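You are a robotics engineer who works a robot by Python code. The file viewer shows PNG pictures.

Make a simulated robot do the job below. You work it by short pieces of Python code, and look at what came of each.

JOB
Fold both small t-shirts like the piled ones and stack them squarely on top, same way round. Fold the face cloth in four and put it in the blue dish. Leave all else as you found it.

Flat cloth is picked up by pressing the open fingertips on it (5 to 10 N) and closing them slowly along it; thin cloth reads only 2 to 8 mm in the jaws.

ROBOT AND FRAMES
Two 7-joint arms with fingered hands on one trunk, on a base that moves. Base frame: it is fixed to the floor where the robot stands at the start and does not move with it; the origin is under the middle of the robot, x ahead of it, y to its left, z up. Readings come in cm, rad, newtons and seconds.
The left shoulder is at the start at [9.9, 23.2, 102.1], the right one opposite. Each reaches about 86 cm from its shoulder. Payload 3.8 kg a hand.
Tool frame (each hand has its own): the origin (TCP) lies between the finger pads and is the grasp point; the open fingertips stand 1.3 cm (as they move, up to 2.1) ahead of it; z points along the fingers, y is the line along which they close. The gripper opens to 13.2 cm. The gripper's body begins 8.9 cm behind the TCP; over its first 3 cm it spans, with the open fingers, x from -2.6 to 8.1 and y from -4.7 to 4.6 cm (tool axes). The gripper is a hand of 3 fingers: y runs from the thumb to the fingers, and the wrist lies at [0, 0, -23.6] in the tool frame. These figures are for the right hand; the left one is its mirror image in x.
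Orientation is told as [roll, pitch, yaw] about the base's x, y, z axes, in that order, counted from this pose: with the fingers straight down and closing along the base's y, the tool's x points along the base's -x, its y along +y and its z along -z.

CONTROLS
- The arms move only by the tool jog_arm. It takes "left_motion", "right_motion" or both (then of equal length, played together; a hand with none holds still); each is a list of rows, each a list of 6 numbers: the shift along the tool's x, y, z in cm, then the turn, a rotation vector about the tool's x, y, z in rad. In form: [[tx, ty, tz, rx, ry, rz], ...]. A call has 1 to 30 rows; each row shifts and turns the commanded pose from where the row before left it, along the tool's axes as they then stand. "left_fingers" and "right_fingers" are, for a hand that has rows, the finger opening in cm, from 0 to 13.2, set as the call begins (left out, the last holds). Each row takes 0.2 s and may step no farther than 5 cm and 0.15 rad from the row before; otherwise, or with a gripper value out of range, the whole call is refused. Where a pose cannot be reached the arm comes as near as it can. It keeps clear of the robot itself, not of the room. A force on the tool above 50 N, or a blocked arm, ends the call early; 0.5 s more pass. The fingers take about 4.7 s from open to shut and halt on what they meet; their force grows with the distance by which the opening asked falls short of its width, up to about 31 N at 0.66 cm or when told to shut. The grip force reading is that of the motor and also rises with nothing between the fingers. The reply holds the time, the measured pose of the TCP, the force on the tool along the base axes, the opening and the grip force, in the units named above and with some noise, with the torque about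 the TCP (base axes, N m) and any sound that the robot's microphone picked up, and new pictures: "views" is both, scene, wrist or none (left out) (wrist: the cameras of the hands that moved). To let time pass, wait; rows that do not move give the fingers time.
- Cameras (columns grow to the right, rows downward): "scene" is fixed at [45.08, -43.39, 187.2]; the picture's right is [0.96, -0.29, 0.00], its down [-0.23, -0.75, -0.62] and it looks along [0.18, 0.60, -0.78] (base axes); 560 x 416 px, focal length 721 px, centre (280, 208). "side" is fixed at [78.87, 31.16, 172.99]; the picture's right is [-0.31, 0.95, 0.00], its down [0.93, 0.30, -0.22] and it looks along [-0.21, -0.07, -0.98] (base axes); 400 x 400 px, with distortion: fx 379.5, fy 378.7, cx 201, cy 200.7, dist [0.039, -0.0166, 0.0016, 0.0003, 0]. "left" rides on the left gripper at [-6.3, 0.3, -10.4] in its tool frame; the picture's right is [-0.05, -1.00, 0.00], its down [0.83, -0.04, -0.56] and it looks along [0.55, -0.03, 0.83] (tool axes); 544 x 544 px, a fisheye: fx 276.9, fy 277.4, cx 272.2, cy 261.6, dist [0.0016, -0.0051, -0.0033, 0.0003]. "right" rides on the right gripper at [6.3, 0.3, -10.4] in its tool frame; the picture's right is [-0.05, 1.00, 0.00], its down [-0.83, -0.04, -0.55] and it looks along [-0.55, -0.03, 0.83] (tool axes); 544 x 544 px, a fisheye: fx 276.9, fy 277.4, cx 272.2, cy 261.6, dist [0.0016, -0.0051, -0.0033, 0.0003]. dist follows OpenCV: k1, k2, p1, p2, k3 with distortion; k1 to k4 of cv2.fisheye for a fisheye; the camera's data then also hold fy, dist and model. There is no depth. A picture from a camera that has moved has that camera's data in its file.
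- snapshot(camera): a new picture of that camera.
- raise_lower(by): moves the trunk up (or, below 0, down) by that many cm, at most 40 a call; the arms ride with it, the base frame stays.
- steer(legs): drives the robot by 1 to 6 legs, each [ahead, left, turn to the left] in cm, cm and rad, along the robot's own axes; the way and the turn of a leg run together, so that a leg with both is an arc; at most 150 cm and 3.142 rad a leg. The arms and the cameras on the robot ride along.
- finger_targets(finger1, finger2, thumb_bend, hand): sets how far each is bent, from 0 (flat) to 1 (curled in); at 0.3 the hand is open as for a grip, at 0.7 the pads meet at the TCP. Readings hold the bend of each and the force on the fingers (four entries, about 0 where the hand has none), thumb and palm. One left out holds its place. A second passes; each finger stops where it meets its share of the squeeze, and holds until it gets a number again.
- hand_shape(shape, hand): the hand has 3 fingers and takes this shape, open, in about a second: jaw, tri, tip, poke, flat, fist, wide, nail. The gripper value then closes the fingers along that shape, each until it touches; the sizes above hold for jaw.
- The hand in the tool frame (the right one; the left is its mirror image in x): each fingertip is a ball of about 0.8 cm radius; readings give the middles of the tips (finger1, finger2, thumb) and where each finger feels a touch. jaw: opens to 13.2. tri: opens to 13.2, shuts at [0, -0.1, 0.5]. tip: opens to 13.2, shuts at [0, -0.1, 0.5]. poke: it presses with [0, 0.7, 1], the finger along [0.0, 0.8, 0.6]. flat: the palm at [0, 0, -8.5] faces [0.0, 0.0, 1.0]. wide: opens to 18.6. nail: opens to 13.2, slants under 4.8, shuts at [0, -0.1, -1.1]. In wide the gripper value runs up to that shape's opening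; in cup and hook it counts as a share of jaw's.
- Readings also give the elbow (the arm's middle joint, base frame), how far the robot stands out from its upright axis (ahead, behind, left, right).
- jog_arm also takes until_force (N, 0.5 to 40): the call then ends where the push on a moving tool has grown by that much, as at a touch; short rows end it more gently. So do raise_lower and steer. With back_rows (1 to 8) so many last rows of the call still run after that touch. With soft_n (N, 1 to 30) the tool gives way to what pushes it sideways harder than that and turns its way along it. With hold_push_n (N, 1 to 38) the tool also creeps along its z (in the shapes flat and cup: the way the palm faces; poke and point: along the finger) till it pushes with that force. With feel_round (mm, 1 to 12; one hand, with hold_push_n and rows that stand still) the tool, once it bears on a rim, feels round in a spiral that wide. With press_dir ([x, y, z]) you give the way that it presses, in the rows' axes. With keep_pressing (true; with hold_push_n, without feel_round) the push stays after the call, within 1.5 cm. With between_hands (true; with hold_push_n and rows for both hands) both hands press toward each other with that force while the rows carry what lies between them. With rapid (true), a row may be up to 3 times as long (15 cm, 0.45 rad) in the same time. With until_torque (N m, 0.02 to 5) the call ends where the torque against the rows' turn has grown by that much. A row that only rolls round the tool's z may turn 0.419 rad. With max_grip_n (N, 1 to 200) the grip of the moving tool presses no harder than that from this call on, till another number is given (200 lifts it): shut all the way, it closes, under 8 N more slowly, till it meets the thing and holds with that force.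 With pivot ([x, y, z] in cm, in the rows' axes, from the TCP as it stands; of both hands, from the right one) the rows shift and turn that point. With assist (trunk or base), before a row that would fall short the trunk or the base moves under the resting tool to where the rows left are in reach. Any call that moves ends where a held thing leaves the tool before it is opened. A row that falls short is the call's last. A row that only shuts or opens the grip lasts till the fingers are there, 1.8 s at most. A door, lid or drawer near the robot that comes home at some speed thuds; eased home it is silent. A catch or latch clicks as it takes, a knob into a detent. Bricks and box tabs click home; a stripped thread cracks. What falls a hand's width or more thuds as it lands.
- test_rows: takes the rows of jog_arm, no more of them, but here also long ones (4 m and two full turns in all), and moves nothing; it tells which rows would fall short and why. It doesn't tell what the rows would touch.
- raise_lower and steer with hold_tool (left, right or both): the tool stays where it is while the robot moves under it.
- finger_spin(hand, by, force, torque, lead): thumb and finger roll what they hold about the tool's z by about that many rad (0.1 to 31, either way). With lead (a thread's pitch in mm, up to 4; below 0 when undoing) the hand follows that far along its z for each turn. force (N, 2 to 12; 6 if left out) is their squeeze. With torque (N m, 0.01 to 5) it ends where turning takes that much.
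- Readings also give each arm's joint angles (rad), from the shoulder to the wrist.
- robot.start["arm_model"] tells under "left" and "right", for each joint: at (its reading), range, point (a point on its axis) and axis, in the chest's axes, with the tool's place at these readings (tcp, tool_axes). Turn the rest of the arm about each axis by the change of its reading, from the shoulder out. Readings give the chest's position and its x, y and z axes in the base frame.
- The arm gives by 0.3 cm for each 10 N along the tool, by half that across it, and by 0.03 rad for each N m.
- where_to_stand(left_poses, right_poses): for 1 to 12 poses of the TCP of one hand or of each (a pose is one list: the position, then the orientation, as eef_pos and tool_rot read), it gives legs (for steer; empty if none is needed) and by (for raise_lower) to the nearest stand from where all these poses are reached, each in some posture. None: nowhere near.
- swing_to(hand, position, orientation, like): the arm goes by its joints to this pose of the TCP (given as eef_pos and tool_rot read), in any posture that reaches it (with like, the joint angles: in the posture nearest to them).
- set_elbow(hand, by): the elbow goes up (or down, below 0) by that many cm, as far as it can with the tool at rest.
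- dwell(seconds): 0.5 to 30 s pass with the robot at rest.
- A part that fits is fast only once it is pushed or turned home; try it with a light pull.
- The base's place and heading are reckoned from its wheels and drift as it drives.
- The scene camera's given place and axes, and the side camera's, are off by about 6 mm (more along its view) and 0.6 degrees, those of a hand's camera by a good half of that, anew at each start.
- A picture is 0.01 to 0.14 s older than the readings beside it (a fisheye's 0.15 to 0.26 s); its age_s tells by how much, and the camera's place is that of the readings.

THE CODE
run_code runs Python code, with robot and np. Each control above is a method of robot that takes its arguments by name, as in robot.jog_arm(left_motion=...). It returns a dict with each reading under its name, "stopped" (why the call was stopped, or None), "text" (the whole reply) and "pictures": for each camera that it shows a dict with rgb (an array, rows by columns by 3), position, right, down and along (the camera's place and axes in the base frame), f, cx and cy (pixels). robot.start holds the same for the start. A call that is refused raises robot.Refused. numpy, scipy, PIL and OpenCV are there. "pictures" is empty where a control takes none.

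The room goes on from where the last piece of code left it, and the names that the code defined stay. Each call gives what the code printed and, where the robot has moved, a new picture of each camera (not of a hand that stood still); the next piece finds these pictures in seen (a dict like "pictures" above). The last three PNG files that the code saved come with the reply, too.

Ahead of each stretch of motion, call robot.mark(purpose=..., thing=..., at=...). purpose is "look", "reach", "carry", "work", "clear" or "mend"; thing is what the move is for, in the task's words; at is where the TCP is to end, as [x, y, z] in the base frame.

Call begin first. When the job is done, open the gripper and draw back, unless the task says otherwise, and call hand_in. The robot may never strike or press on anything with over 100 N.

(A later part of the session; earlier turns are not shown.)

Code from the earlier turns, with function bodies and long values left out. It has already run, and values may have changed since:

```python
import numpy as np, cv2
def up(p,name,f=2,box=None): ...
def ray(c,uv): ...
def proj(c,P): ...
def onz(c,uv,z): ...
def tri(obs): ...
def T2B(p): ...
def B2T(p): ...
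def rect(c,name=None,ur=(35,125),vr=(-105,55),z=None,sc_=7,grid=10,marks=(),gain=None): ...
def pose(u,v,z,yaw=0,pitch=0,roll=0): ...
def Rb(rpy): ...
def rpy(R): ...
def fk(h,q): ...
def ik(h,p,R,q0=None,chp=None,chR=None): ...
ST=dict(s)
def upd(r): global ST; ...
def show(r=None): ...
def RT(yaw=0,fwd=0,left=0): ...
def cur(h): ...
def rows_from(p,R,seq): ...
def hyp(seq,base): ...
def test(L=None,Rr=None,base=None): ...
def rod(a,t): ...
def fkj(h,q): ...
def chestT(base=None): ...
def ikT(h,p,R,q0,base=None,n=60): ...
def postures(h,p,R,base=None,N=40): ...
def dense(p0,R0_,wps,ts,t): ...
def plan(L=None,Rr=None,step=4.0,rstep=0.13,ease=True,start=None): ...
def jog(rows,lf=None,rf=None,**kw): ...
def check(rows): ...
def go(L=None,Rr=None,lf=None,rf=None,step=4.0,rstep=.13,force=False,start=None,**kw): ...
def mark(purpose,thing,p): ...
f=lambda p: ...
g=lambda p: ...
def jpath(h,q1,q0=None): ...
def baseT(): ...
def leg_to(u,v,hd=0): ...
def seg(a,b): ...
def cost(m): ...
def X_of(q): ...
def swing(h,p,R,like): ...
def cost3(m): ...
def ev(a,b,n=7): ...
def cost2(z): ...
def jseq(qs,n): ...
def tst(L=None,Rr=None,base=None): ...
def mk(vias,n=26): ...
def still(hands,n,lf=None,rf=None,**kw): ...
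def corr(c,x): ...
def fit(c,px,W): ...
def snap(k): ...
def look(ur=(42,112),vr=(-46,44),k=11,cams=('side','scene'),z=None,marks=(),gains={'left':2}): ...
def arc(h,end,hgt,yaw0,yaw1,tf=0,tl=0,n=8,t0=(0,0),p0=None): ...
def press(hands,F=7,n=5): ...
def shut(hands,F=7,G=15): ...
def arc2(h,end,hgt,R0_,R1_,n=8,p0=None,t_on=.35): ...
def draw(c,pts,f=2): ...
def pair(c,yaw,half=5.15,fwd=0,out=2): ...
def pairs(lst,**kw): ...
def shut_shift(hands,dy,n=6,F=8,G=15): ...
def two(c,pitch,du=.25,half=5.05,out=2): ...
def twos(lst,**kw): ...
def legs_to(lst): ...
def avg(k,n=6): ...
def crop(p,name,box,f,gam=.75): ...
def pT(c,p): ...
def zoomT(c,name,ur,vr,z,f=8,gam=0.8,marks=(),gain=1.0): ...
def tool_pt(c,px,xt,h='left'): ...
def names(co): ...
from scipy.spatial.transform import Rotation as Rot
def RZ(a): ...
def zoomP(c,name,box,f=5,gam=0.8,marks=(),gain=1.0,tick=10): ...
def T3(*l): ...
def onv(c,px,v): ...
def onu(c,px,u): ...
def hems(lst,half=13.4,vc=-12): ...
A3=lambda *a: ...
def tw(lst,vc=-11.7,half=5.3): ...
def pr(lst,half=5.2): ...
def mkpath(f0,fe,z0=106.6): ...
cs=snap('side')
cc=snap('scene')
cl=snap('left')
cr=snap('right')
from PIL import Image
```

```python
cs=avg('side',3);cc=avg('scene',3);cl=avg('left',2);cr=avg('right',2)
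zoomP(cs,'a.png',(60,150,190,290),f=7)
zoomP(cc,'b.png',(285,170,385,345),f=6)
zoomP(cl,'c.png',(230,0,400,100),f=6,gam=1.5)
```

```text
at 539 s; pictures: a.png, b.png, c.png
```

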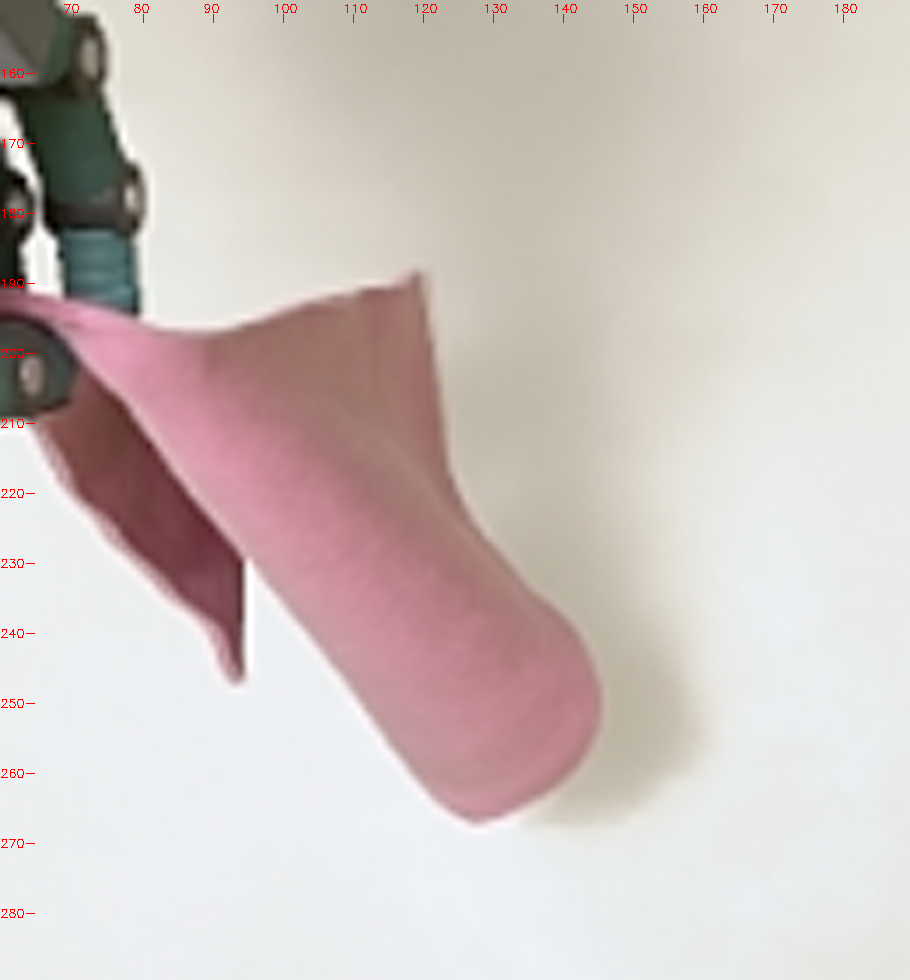

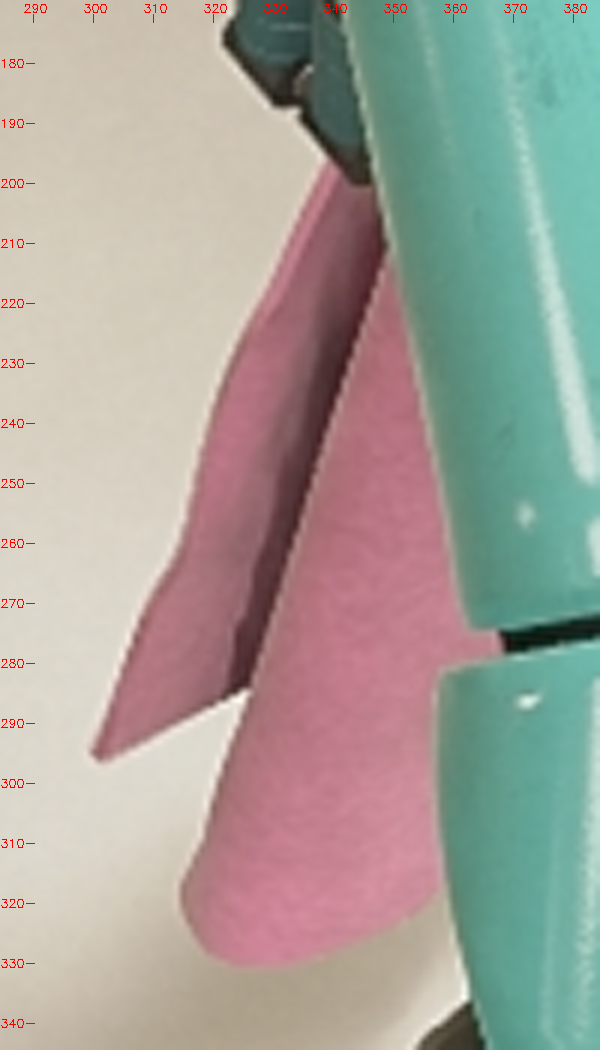

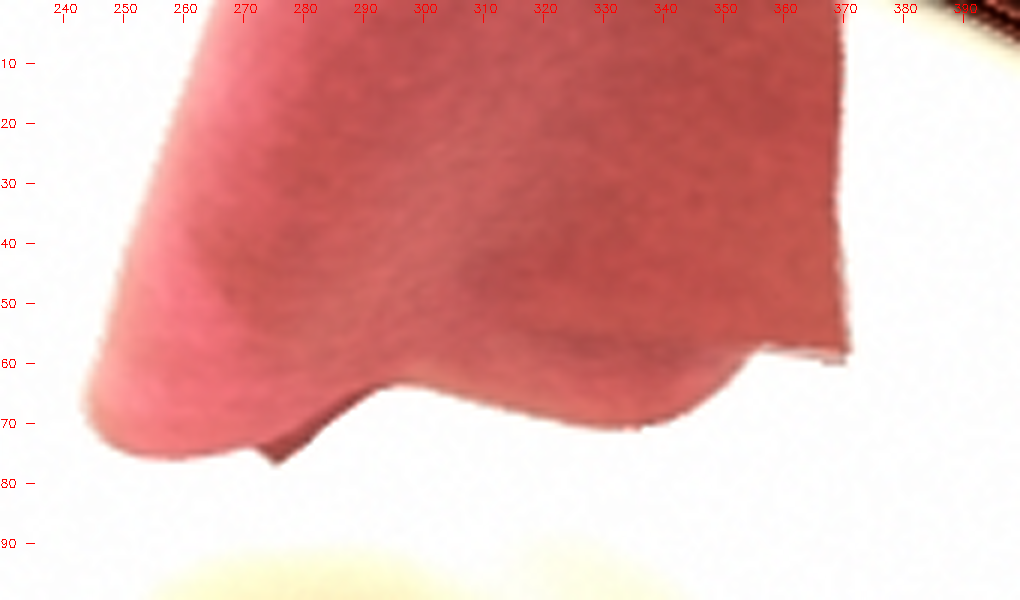

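```python
C1,e=T3((cc,(300.5,296)),(cl,(370.5,59)),(cr,(369.3,149.3)),(cs,(119.5,188.5)));print(C1,e)
# edges as intersections of viewing planes
def plane(c,a,b):
    d1=B2T(np.asarray(ray(c,a)).reshape(-1));d2=B2T(np.asarray(ray(c,b)).reshape(-1));n=np.cross(d1,d2);return n/np.linalg.norm(n)
def edge(*l):
    N=np.array([plane(*x) for x in l]);u,s,vt=np.linalg.svd(N);return vt[-1],s
d1,s=edge((cc,(300.5,296),(309,268)),(cs,(119.5,189.5),(104,192)),(cl,(370.5,59),(368.5,30)));d1*=np.sign(d1[2]);print('e1',d1.round(2),s.round(2))
d3,s=edge((cc,(300.5,296),(326,284)),(cs,(120,188.5),(124,218)),(cl,(370.5,59),(355,57.5)));d3*=np.sign(d3[0]);print('e3',d3.round(2),s.round(2),np.degrees(np.arccos(d1@d3)))
C2,e=T3((cs,(93.5,247)),(cr,(274,107)));print('C2',C2,e,np.linalg.norm(C2-cur('right')[0]))
zoomP(cr,'a.png',(220,80,390,300),f=5)
```

```text
[65.4 -9.9 97.4] [[1.4, 0.9], [1.4, 1.4], [-0.4, 2.8], [-1.0, 0.3]]
e1 [0.29 0.1  0.95] [1.52 0.83 0.04]
e3 [ 0.91  0.13 -0.4 ] [1.53 0.82 0.02] 95.95385603223436
C2 [ 77.1 -14.7  94.7] [[-0.2, 0.2], [0.4, 0.3]] 26.505736651505746
at 539 s; pictures: a.png
```

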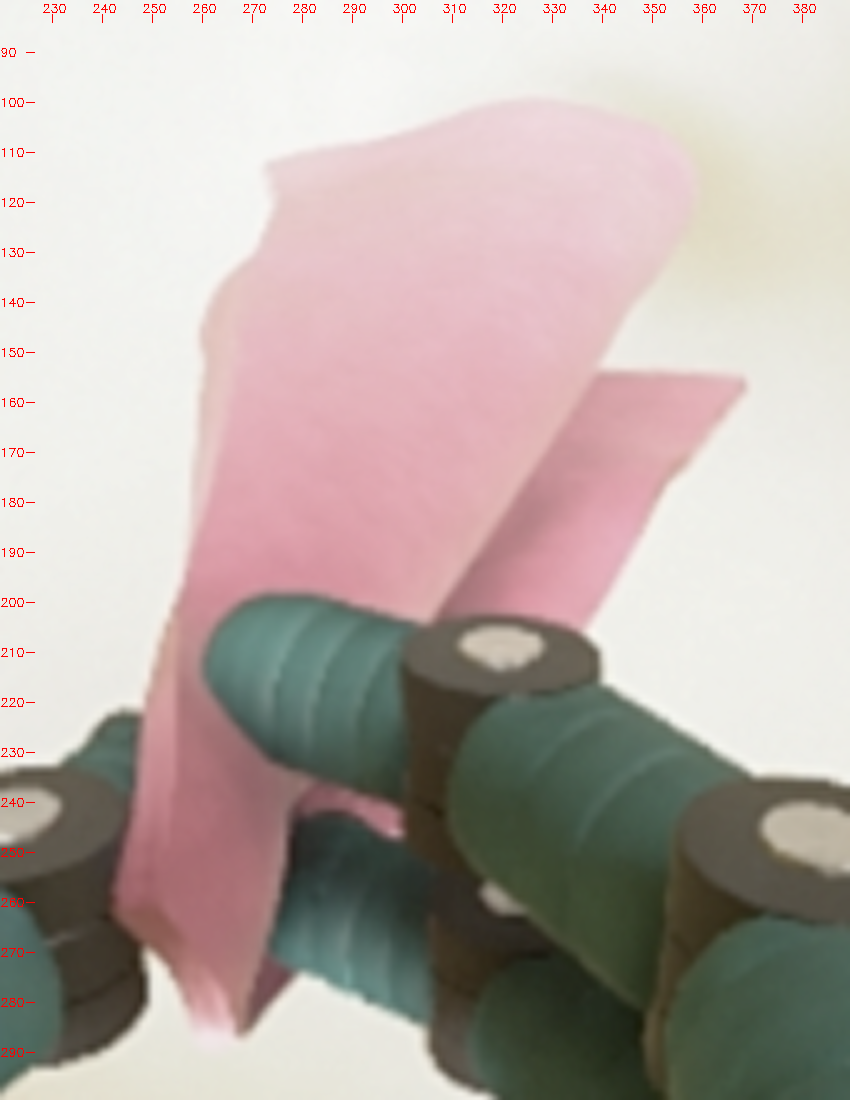

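```python
pr0,Rr0=cur('right')
C1=A3(65.5,-9.7,97.5)
nrm=np.cross(d1,d3);nrm/=np.linalg.norm(nrm)
zc=d3+0.12*d1;zc/=np.linalg.norm(zc)
def leftR(Q,side):
    z=Q@zc;y=side*(Q@nrm);y=y-z*(y@z);y/=np.linalg.norm(y);return np.c_[np.cross(y,z),y,z]
ql=np.array(ST['left_joint angles']);qr=np.array(ST['right_joint angles'])
def path_ik(h,seq,q,n=8):
    p,R=cur(h);out=[]
    for p2,R2 in seq:
        rv=Rot.from_matrix(R.T@R2).as_rotvec();mx=0;ev=-99;ez=999
        for t in np.linspace(0,1,n+1)[1:]:
            q,e,P=ikT(h,p+(p2-p)*t,R@Rot.from_rotvec(rv*t).as_matrix(),q);mx=max(mx,e);ev=max(ev,P[3][1]);ez=min(ez,P[3][2])
        out.append((round(mx,1),P[3].round(0).tolist(),round(ev),q.round(1).tolist()));p,R=p2,R2
    return out
for ang,pR in ((-50,A3(79,-17,121)),(-70,A3(78,-17,121)),(-90,A3(76,-17,121))):
    Q=RZ(ang);Cn=pR+Q@(C1-pr0)
    for side,yawf in ((1,-90),(-1,90)):
        Rl=leftR(Q,side);g=Cn+Q@(1.9*d1+1.6*d3)
        Ls=[(g-7*Rl[:,2],Rl),(g,Rl),(A3(74,-4,113),RT(yawf,20,0))]
        Rs=[(pR,Q@Rr0),(pR,Q@Rr0),(A3(74,-26,113),RT(90,20,0))]
        print(ang,side,Cn.round(1),[x[:110] for x in tst(Ls,Rs)])
        for o in path_ik('left',Ls,ql):print('   ',o)
```

```text
-50 1 [ 76.6 -10.5  97.9] ['left hand would fall short: row 1 (row 1: joint 4 at its end (1 is at the shoulder); short by 4.1 cm and 0.157', 'right hand would fall short: row 1, 2, 3 (row 1: joint 1, 6 at its end (1 is at the shoulder); short by 3.1 cm']
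    (np.float64(2.0), [60.0, 22.0, 82.0], 40, [1.3, 0.6, 0.0, 2.5, -2.3, 1.6, -1.1])
    (np.float64(1.5), [58.0, 14.0, 78.0], 19, [1.3, 0.4, -0.1, 2.4, -2.6, 1.6, -1.2])
    (np.float64(0.0), [60.0, 21.0, 120.0], 22, [2.6, 1.0, -1.1, 1.6, -1.3, 2.0, -1.9])
-50 -1 [ 76.6 -10.5  97.9] ['left hand would fall short: row 1, 2, 3 (row 1: joint 4, 7 at its end (1 is at the shoulder); short by 7.3 cm ', 'right hand would fall short: row 1, 2, 3 (row 1: joint 1, 6 at its end (1 is at the shoulder); short by 3.2 cm']
    (np.float64(4.2), [49.0, 35.0, 118.0], 38, [2.9, 1.5, -2.2, 2.5, -2.7, 0.5, -3.0])
    (np.float64(2.3), [56.0, 31.0, 115.0], 34, [2.6, 1.4, -1.9, 2.4, -2.8, 0.7, -2.9])
    (np.float64(26.5), [58.0, 5.0, 124.0], 30, [2.9, 0.5, -2.5, 0.3, -2.8, -2.0, -2.6])
-70 1 [ 77.9 -10.1  97.9] ['right hand would fall short: row 1, 2, 3 (row 1: joint 1, 6 at its end (1 is at the shoulder); short by 4.2 cm']
    (np.float64(0.0), [48.0, 39.0, 110.0], 40, [2.2, 1.7, -1.5, 2.3, -1.3, 0.2, -1.5])
    (np.float64(0.0), [55.0, 35.0, 109.0], 38, [2.1, 1.5, -1.4, 2.2, -2.0, 0.2, -0.9])
    (np.float64(0.0), [55.0, 22.0, 125.0], 34, [2.9, 1.1, -1.6, 1.6, -1.1, 1.7, -2.0])
-70 -1 [ 77.9 -10.1  97.9] ['left hand would fall short: row 1, 2, 3 (row 1: joint 7 at its end (1 is at the shoulder); short by 9.8 cm and', 'right hand would fall short: row 1, 2, 3 (row 1: joint 1, 6 at its end (1 is at the shoulder); short by 4.6 cm']
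    (np.float64(3.2), [49.0, 35.0, 117.0], 40, [2.9, 1.6, -2.3, 2.3, -2.8, -0.0, -3.0])
    (np.float64(2.8), [54.0, 32.0, 117.0], 35, [2.7, 1.4, -2.1, 2.2, -2.8, 0.1, -3.0])
    (np.float64(26.5), [58.0, 5.0, 124.0], 30, [2.9, 0.5, -2.5, 0.3, -2.8, -2.0, -2.6])
-90 1 [ 78.3 -10.5  97.9] ['right hand would fall short: row 1, 2, 3 (row 1: joint 1, 6 at its end (1 is at the shoulder); short by 4.5 cm']
    (np.float64(0.0), [53.0, 37.0, 107.0], 39, [2.0, 1.5, -1.2, 1.9, -0.3, 0.6, -2.6])
    (np.float64(0.0), [57.0, 34.0, 106.0], 37, [2.0, 1.4, -1.3, 1.9, -0.4, 0.5, -2.6])
    (np.float64(0.0), [55.0, 22.0, 125.0], 33, [2.9, 1.1, -1.6, 1.6, -1.1, 1.7, -2.0])
-90 -1 [ 78.3 -10.5  97.9] ['right hand would fall short: row 1, 2, 3 (row 1: joint 1, 6 at its end (1 is at the shoulder); short by 4.3 cm']
    (np.float64(0.0), [52.0, 36.0, 111.0], 37, [2.3, 1.6, -1.6, 1.9, -0.1, 0.6, 0.3])
    (np.float64(0.0), [57.0, 33.0, 110.0], 36, [2.3, 1.4, -1.6, 1.9, -0.1, 0.4, 0.3])
    (np.float64(0.0), [55.0, 22.0, 125.0], 32, [2.9, 1.1, -1.6, 1.6, -1.1, 1.7, 1.2])
at 545 s; pictures: scene, side
```

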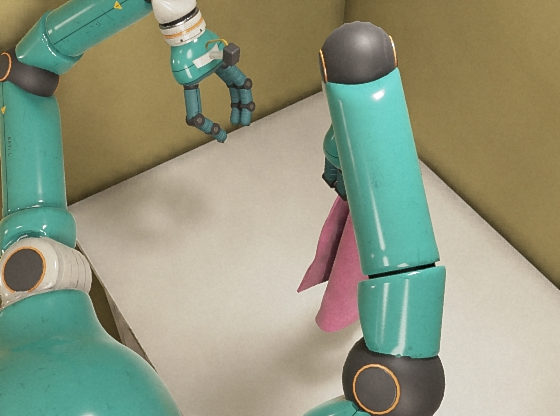

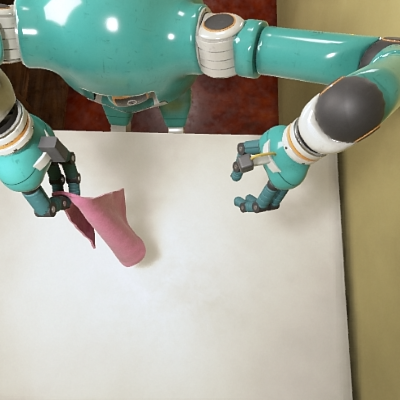

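```python
Q=RZ(-85)
for pR,Rr_ in ((A3(73,-22,120.5),RT(5,12,0)),(A3(72,-22,120),RT(5,12,-5)),(A3(72,-22,120),RT(5,10,-10)),(A3(70,-22,120),RT(5,8,-8))):
    Cn=pR+Q@(C1-pr0)
    Rl=leftR(Q,-1);g=Cn+Q@(1.9*d1+1.6*d3)
    Ls=[(g-8*Rl[:,2],Rl),(g,Rl),(A3(70,-4,112),RT(90,20,0))]
    Rs=[(pR,Rr_),(pR,Rr_),(A3(70,-26,112),RT(90,20,0))]
    print(Cn.round(1),[x[:130] for x in tst(Ls,Rs)])
    for o in path_ik('left',Ls,ql):print('   ',o)
print(Rl.round(2))
```

```text
[ 74.7 -15.3  97.4] ['every row is in reach']
    (np.float64(0.0), [51.0, 36.0, 112.0], 37, [2.4, 1.6, -1.7, 2.2, -0.2, 0.3, 0.5])
    (np.float64(0.0), [58.0, 31.0, 112.0], 36, [2.4, 1.3, -1.7, 2.1, -0.2, 0.1, 0.5])
    (np.float64(0.0), [54.0, 23.0, 125.0], 30, [2.9, 1.1, -1.5, 1.8, -1.1, 1.7, 1.3])
[ 73.7 -15.3  96.9] ['right hand would fall short: row 1, 2, 3 (row 1: joint 1, 6 at its end (1 is at the shoulder); short by 2.6 cm and 0.384 rad; anot']
    (np.float64(0.0), [51.0, 37.0, 112.0], 37, [2.4, 1.6, -1.7, 2.2, -0.2, 0.3, 0.5])
    (np.float64(0.0), [57.0, 31.0, 112.0], 36, [2.4, 1.3, -1.7, 2.2, -0.2, 0.1, 0.5])
    (np.float64(0.0), [54.0, 23.0, 125.0], 30, [2.9, 1.1, -1.5, 1.8, -1.1, 1.7, 1.3])
[ 73.7 -15.3  96.9] ['right hand would fall short: row 1, 2, 3 (row 1: joint 1, 6 at its end (1 is at the shoulder); short by 5.3 cm and 0.768 rad; anot']
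    (np.float64(0.0), [51.0, 37.0, 112.0], 37, [2.4, 1.6, -1.7, 2.2, -0.2, 0.3, 0.5])
    (np.float64(0.0), [57.0, 31.0, 112.0], 36, [2.4, 1.3, -1.7, 2.2, -0.2, 0.1, 0.5])
    (np.float64(0.0), [54.0, 23.0, 125.0], 30, [2.9, 1.1, -1.5, 1.8, -1.1, 1.7, 1.3])
[ 71.7 -15.3  96.9] ['right hand would fall short: row 1, 2, 3 (row 1: joint 1, 6 at its end (1 is at the shoulder); short by 5.6 cm and 0.803 rad; anot']
    (np.float64(0.0), [50.0, 37.0, 112.0], 38, [2.4, 1.6, -1.7, 2.3, -0.3, 0.2, 0.5])
    (np.float64(0.0), [57.0, 32.0, 112.0], 37, [2.4, 1.4, -1.8, 2.2, -0.3, 0.0, 0.6])
    (np.float64(0.0), [54.0, 23.0, 125.0], 31, [2.9, 1.1, -1.5, 1.8, -1.1, 1.7, 1.3])
[[ 0.12 -0.97  0.22]
 [-0.27 -0.25 -0.93]
 [ 0.96  0.05 -0.29]]
at 549 s; pictures: scene, side
```

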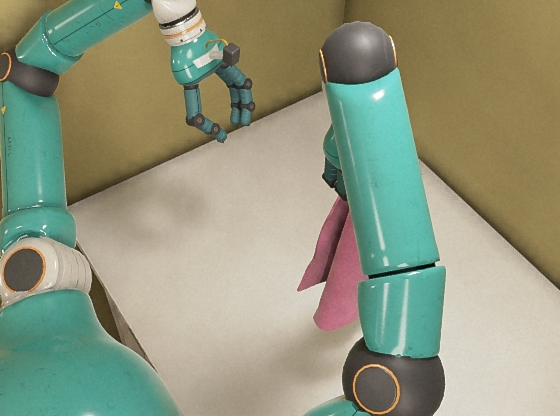

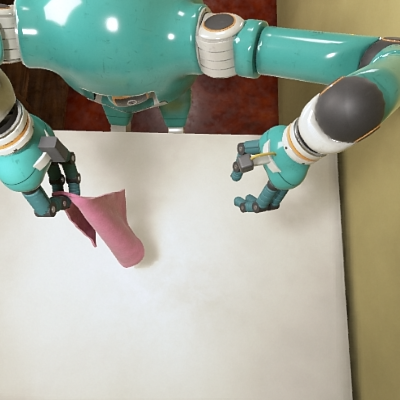

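```python
pR,Rr_=A3(74,-28.5,120.5),RT(5,13,3)
Cn=pR+Q@(C1-pr0);Rl=leftR(Q,-1);g=Cn+Q@(1.9*d1+1.6*d3)
pl0,Rl0=cur('left')
def slerp(Ra,Rb_,t): return Ra@Rot.from_rotvec(Rot.from_matrix(Ra.T@Rb_).as_rotvec()*t).as_matrix()
Ls=[(A3(71,-2,108),slerp(Rl0,Rl,.3)),(g-8*Rl[:,2],Rl)]
Rs=[(A3(73.5,-22,120.5),RT(55,13,4)),(pR,Rr_)]
print(Cn,g);r=tst(Ls+[(g,Rl)],Rs+[Rs[-1]]);print(r)
for o in path_ik('left',Ls+[(g,Rl)],ql):print('   ',o)
if all('every row' in x for x in r):
    mark('reach','face cloth, second corner',g-8*Rl[:,2])
    go(Ls,Rs,lf=3.2,step=3.2,rstep=.125);show()
```

```text
[ 75.71 -21.82  97.43] [ 76.28 -23.78  98.59]
['every row is in reach']
    (np.float64(0.0), [55.0, 32.0, 115.0], 37, [2.5, 1.4, -1.3, 1.7, -0.6, 1.5, -1.0])
    (np.float64(0.0), [56.0, 32.0, 114.0], 33, [2.5, 1.4, -1.8, 2.1, -0.2, 0.2, 0.5])
    (np.float64(0.0), [61.0, 25.0, 113.0], 31, [2.4, 1.1, -1.7, 2.0, -0.2, 0.0, 0.5])
t 558.0 stopped None base [ 24.94 -13.11   0.  ] chest [ 30.4  -13.11 100.74]
  left [ 74.58 -16.25 100.9 ] [0.19 1.27 2.01] F [-1.19  0.57 -0.9 ] w 3.22 g 0.1 q [ 2.5   1.37 -1.8   2.14 -0.1   0.15  0.43] elb [ 55.9   31.74 114.  ]
  right [ 74.01 -28.44 120.57] [ 0.02 -0.23  0.09] F [-0.2   0.37 -0.5 ] w 0.0 g 15.6 q [ 2.96  1.07 -1.49  1.26  2.08 -1.99 -0.74] elb [ 53.98 -48.3  125.59]
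at 558 s; pictures: scene, right, left, side
```

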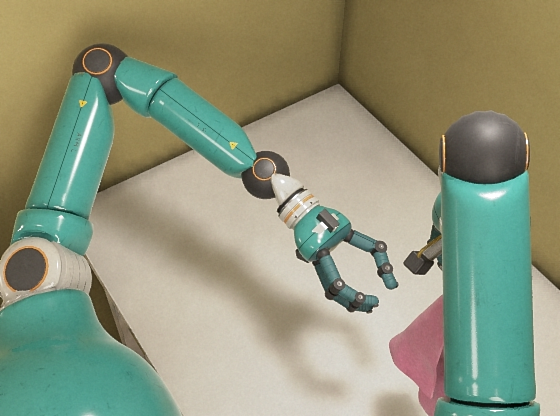

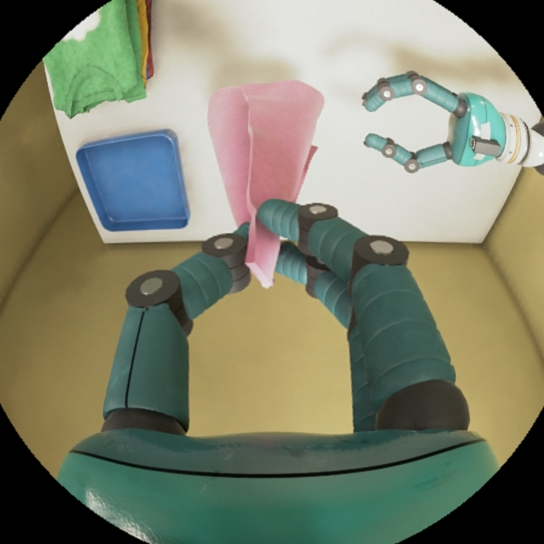

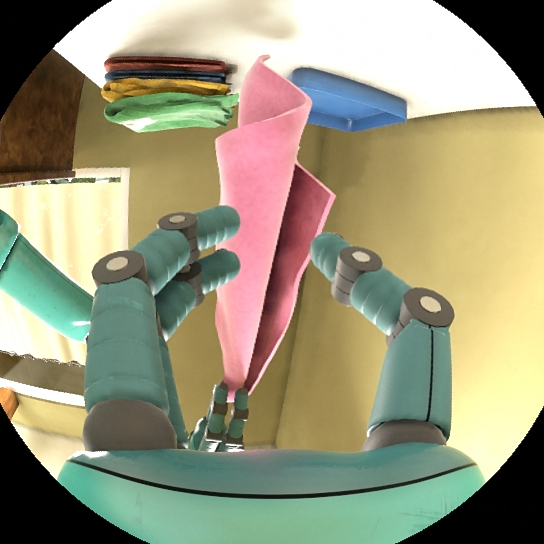

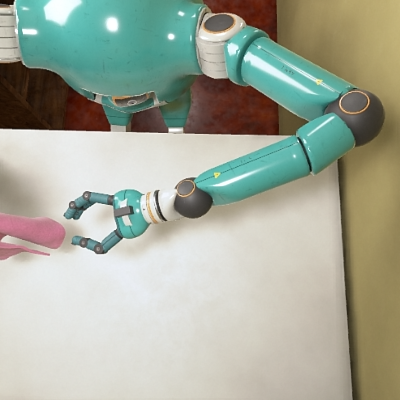

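```python
import time
time.sleep(2)
cs=avg('side',2);cl=avg('left',2);cr=avg('right',2);cc=snap('scene')
zoomP(cs,'a.png',(0,190,120,280),f=8)
zoomP(cl,'b.png',(200,110,380,300),f=5,gam=1.0)
zoomP(cr,'c.png',(240,70,400,220),f=6)
```

```text
at 561 s; pictures: a.png, b.png, c.png
```

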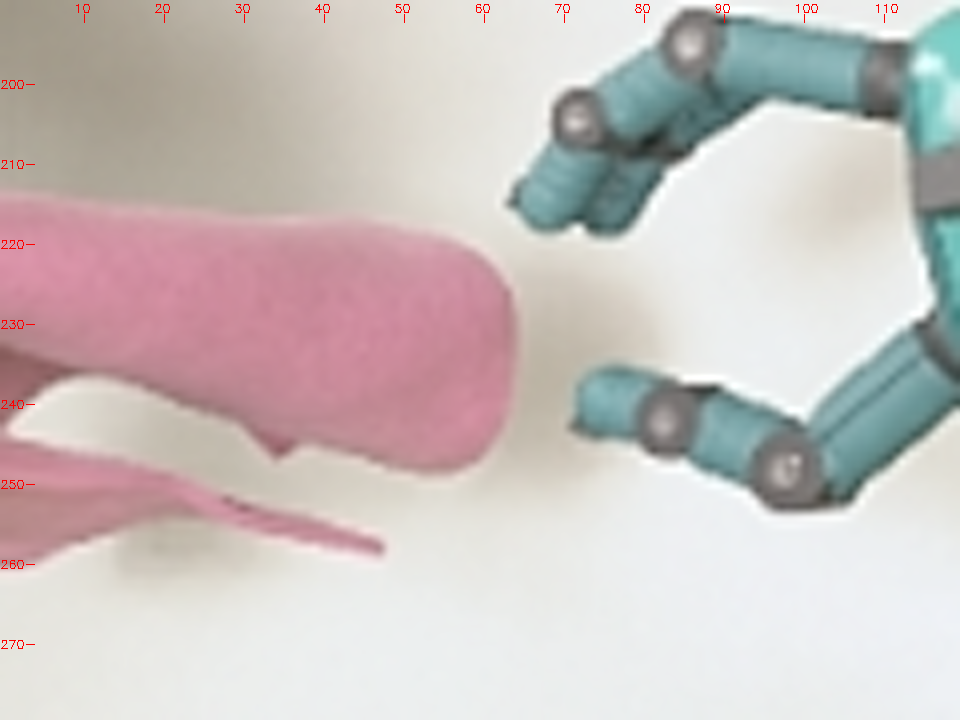

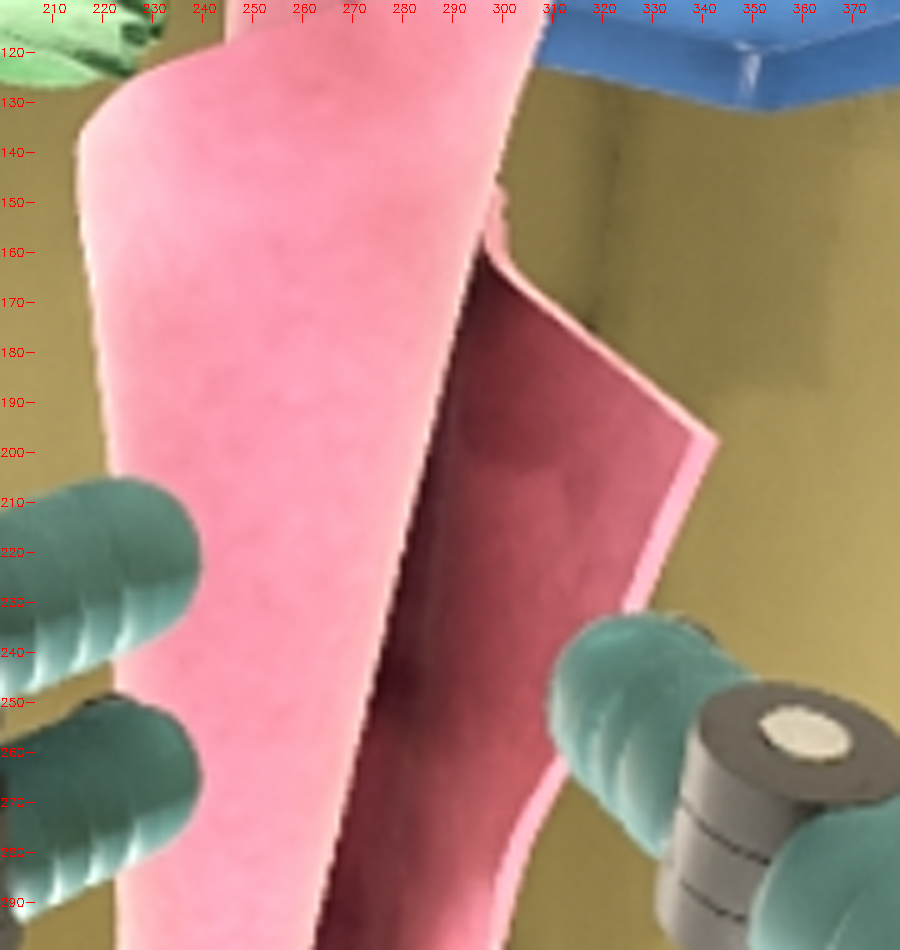

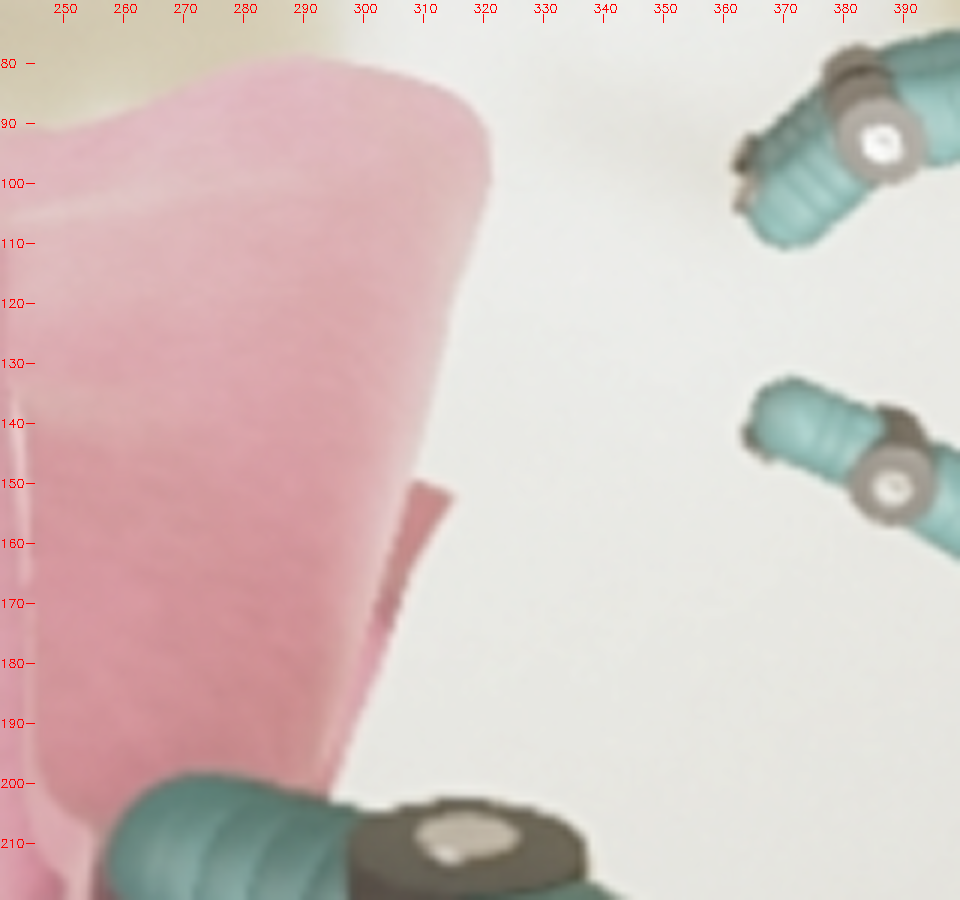

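```python
C1,e=T3((cl,(341.5,197)),(cr,(315,152)),(cs,(47.5,258)));print(C1,e)
print(T3((cl,(341.5,197)),(cr,(315,152))),T3((cl,(341.5,197)),(cs,(47.5,258))))
d1,s=edge((cs,(47.5,258),(27,252.5)),(cl,(341.5,197),(326,231)),(cr,(315,152),(305,171)));d1*=np.sign(d1[2]);print('e1',d1.round(2),s.round(2))
d3,s=edge((cs,(47.5,258),(22,253.5)),(cl,(341.5,197),(301,164)),(cr,(315,152),(308,149.5)));d3*=-np.sign(d3[1]);print('e3',d3.round(2),s.round(2),np.degrees(np.arccos(d1@d3)))
print('lobe',T3((cl,(262,113)),(cs,(63,234))),T3((cl,(262,113)),(cr,(318,88))))
for v in (-22,-24,-26):
  print([onv(cl,px,v).round(1) for px in ((297,150),(287,195),(277,235),(267,275))])
for t in range(2):
    time.sleep(1);c=snap('left');zoomP(c,'ab'[t]+'.png',(280,150,370,250),f=5,gam=1.0)
```

```text
[ 79.8 -22.   98.3] [[-11.0, -3.7], [1.1, 4.3], [1.3, 1.1]]
(array([ 79.9, -21.8,  98.2]), [[-8.0, -5.5], [2.2, 4.7]]) (array([ 80.1, -21.8,  98.6]), [[-7.5, 0.7], [1.3, 2.4]])
e1 [-0.12 -0.32  0.94] [1.45 0.95 0.02]
e3 [-0.15 -0.92 -0.35] [1.43 0.97 0.01] 91.02655165863398
lobe (array([ 74.4, -21.3,  93.9]), [[-0.5, 0.1], [0.0, 0.2]]) (array([ 73.3, -21.6,  93.7]), [[-19.6, -5.9], [0.8, 9.1]])
[array([ 77.1, -22. ,  95.8]), array([ 76.8, -22. ,  98.8]), array([ 76.4, -22. , 101.4]), array([ 76. , -22. , 104.2])]
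[array([ 77.8, -24. ,  95.5]), array([ 77.4, -24. ,  98.9]), array([ 77. , -24. , 101.8]), array([ 76.6, -24. , 104.9])]
[array([ 78.5, -26. ,  95.3]), array([ 78.1, -26. ,  98.9]), array([ 77.6, -26. , 102.2]), array([ 77.2, -26. , 105.6])]
at 561 s; pictures: a.png, b.png
```

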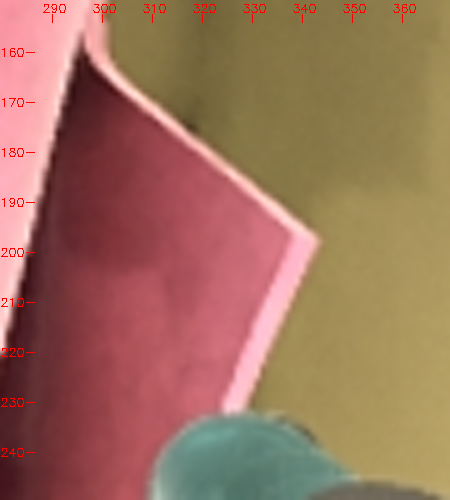

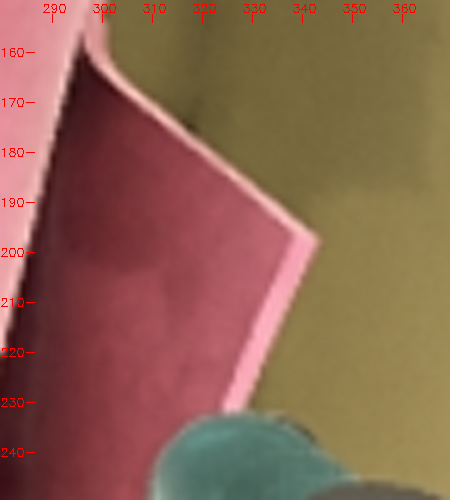

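```python
C1=A3(80.3,-21.8,98.4)
nrm=np.cross(d1,d3);nrm/=np.linalg.norm(nrm);zc=d3+0.12*d1;zc/=np.linalg.norm(zc)
Rl=leftR(RZ(3),-1);print(Rl.round(2))
g=C1+1.9*d1+1.6*d3
Ls=[(g-4.8*Rl[:,2],Rl),(g-3*Rl[:,2],Rl),(g,Rl)]
r=tst(Ls);print(r,g)
for o in path_ik('left',Ls,np.array(ST['left_joint angles'])):print('   ',o)
if all('every row' in x for x in r):
    mark('reach','face cloth, second corner',g)
    go(Ls,lf=2.2,step=1.6,rstep=.08);show()
    time.sleep(.5);cl=snap('left');cs=snap('side');zoomP(cl,'a.png',(190,130,370,330),f=5,gam=1.0);zoomP(cs,'b.png',(0,200,120,300),f=8)
```

```text
[[-0.09 -0.99 -0.12]
 [-0.23  0.13 -0.96]
 [ 0.97 -0.06 -0.24]]
['every row is in reach'] [ 79.83 -23.89  99.62]
    (np.float64(0.0), [63.0, 26.0, 108.0], 31, [2.2, 1.1, -1.5, 1.5, -0.1, 0.8, 0.1])
    (np.float64(0.0), [64.0, 24.0, 108.0], 25, [2.2, 1.0, -1.5, 1.5, -0.1, 0.7, 0.1])
    (np.float64(0.0), [64.0, 23.0, 107.0], 24, [2.2, 1.0, -1.5, 1.5, -0.1, 0.7, 0.1])
t 562.9 stopped None base [ 24.95 -13.13   0.  ] chest [ 30.41 -13.12 100.69]
  left [ 79.72 -23.98  99.62] [-0.26  1.32  1.17] F [-1.06  0.63 -0.5 ] w 2.26 g 0.0 q [ 2.21  0.97 -1.51  1.52 -0.07  0.69  0.09] elb [ 64.49  22.5  107.39]
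  right [ 74.01 -28.45 120.58] [ 0.02 -0.23  0.09] F [-0.08  0.44 -0.8 ] w 0.0 g 16.4 q [ 2.96  1.07 -1.49  1.25  2.08 -1.99 -0.74] elb [ 53.98 -48.3  125.59]
at 564 s; pictures: scene, left, side, a.png, b.png
```

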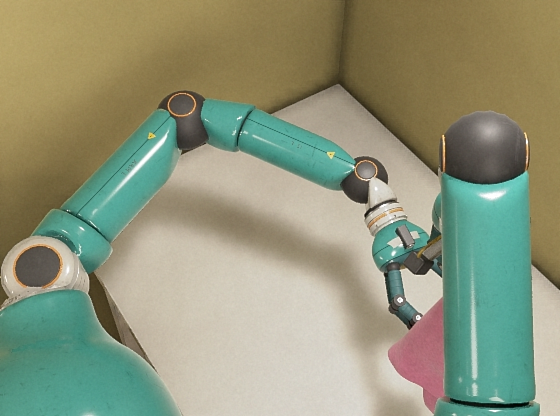

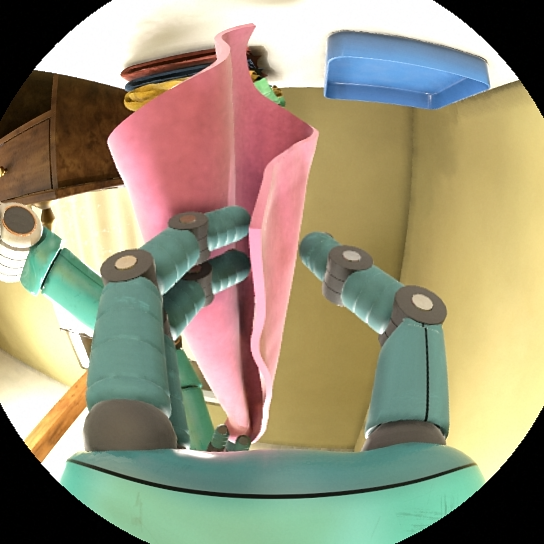

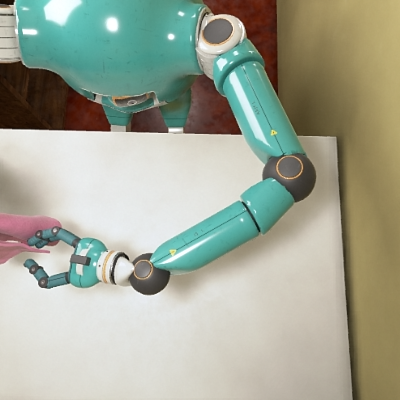

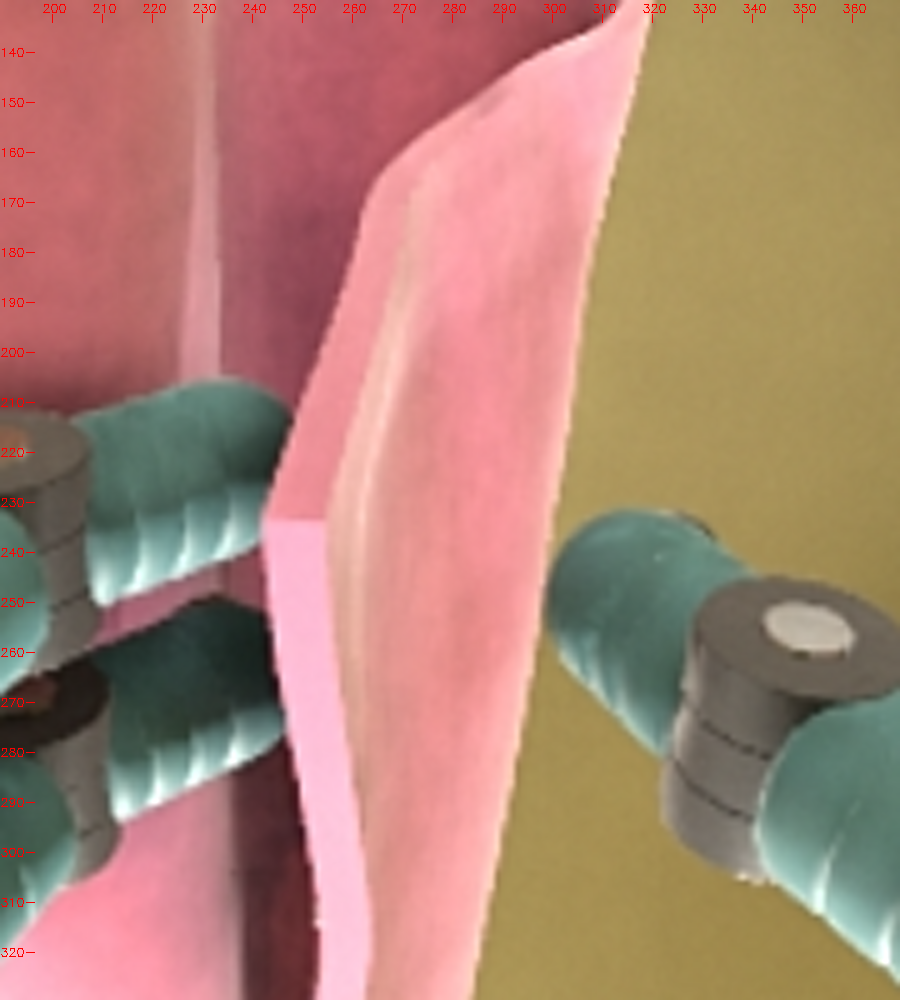

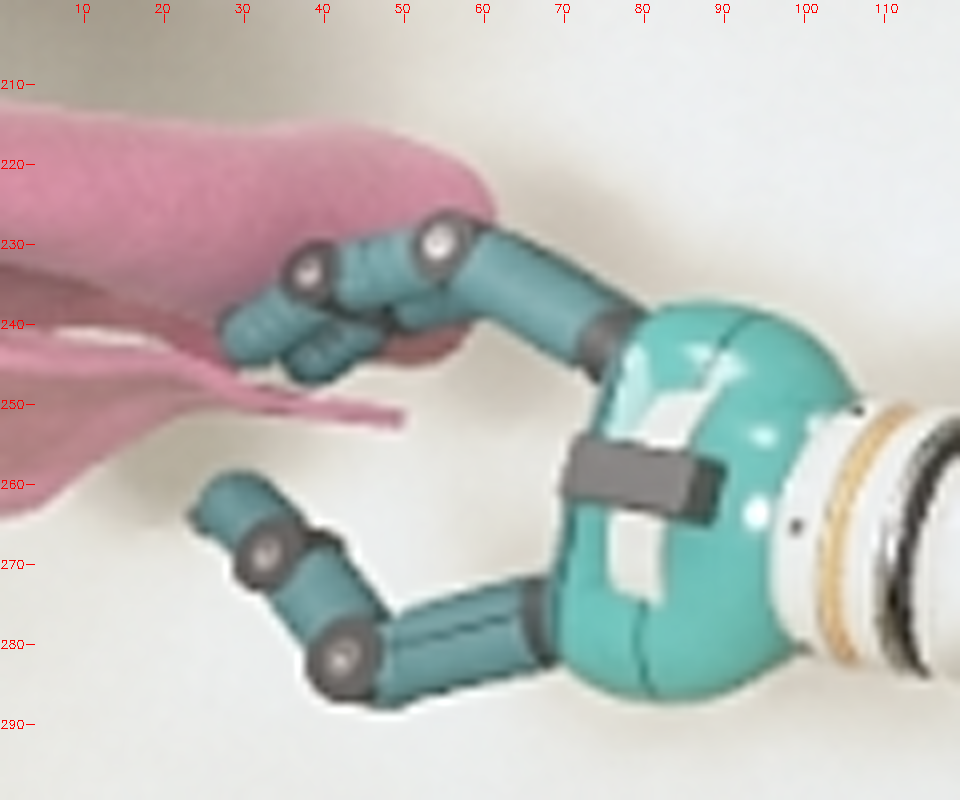

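```python
r=still(['left'],2,lf=0,max_grip_n=16)
if r['left_grasp_force']<11: r=still(['left'],2)
show();print(r['left_fingertips'])
cl=snap('left');cs=snap('side');cr=snap('right')
zoomP(cl,'a.png',(190,130,370,330),f=5,gam=1.0);zoomP(cs,'b.png',(0,200,120,300),f=8)
pl,Rl=cur('left');pR,Rr_=cur('right');print('dist',np.linalg.norm(pl-pR))
```

```text
t 568.3 stopped None base [ 24.95 -13.12   0.  ] chest [ 30.41 -13.11 100.7 ]
  left [ 79.72 -23.95  99.62] [-0.26  1.32  1.18] F [-1.25  0.69 -0.4 ] w 0.0 g 16.1 q [ 2.21  0.97 -1.51  1.52 -0.07  0.69  0.09] elb [ 64.42  22.51 107.41]
  right [ 74.01 -28.44 120.57] [ 0.02 -0.23  0.09] F [-0.08  0.44 -0.9 ] w 0.0 g 15.5 q [ 2.96  1.07 -1.49  1.25  2.08 -1.99 -0.74] elb [ 53.98 -48.3  125.59]
[[-1.24, 0.53, 0.54], [1.21, 0.49, 0.66], [0.02, -0.65, 0.51]]
dist 22.173373672041865
at 568 s; pictures: scene, left, side, a.png, b.png
```

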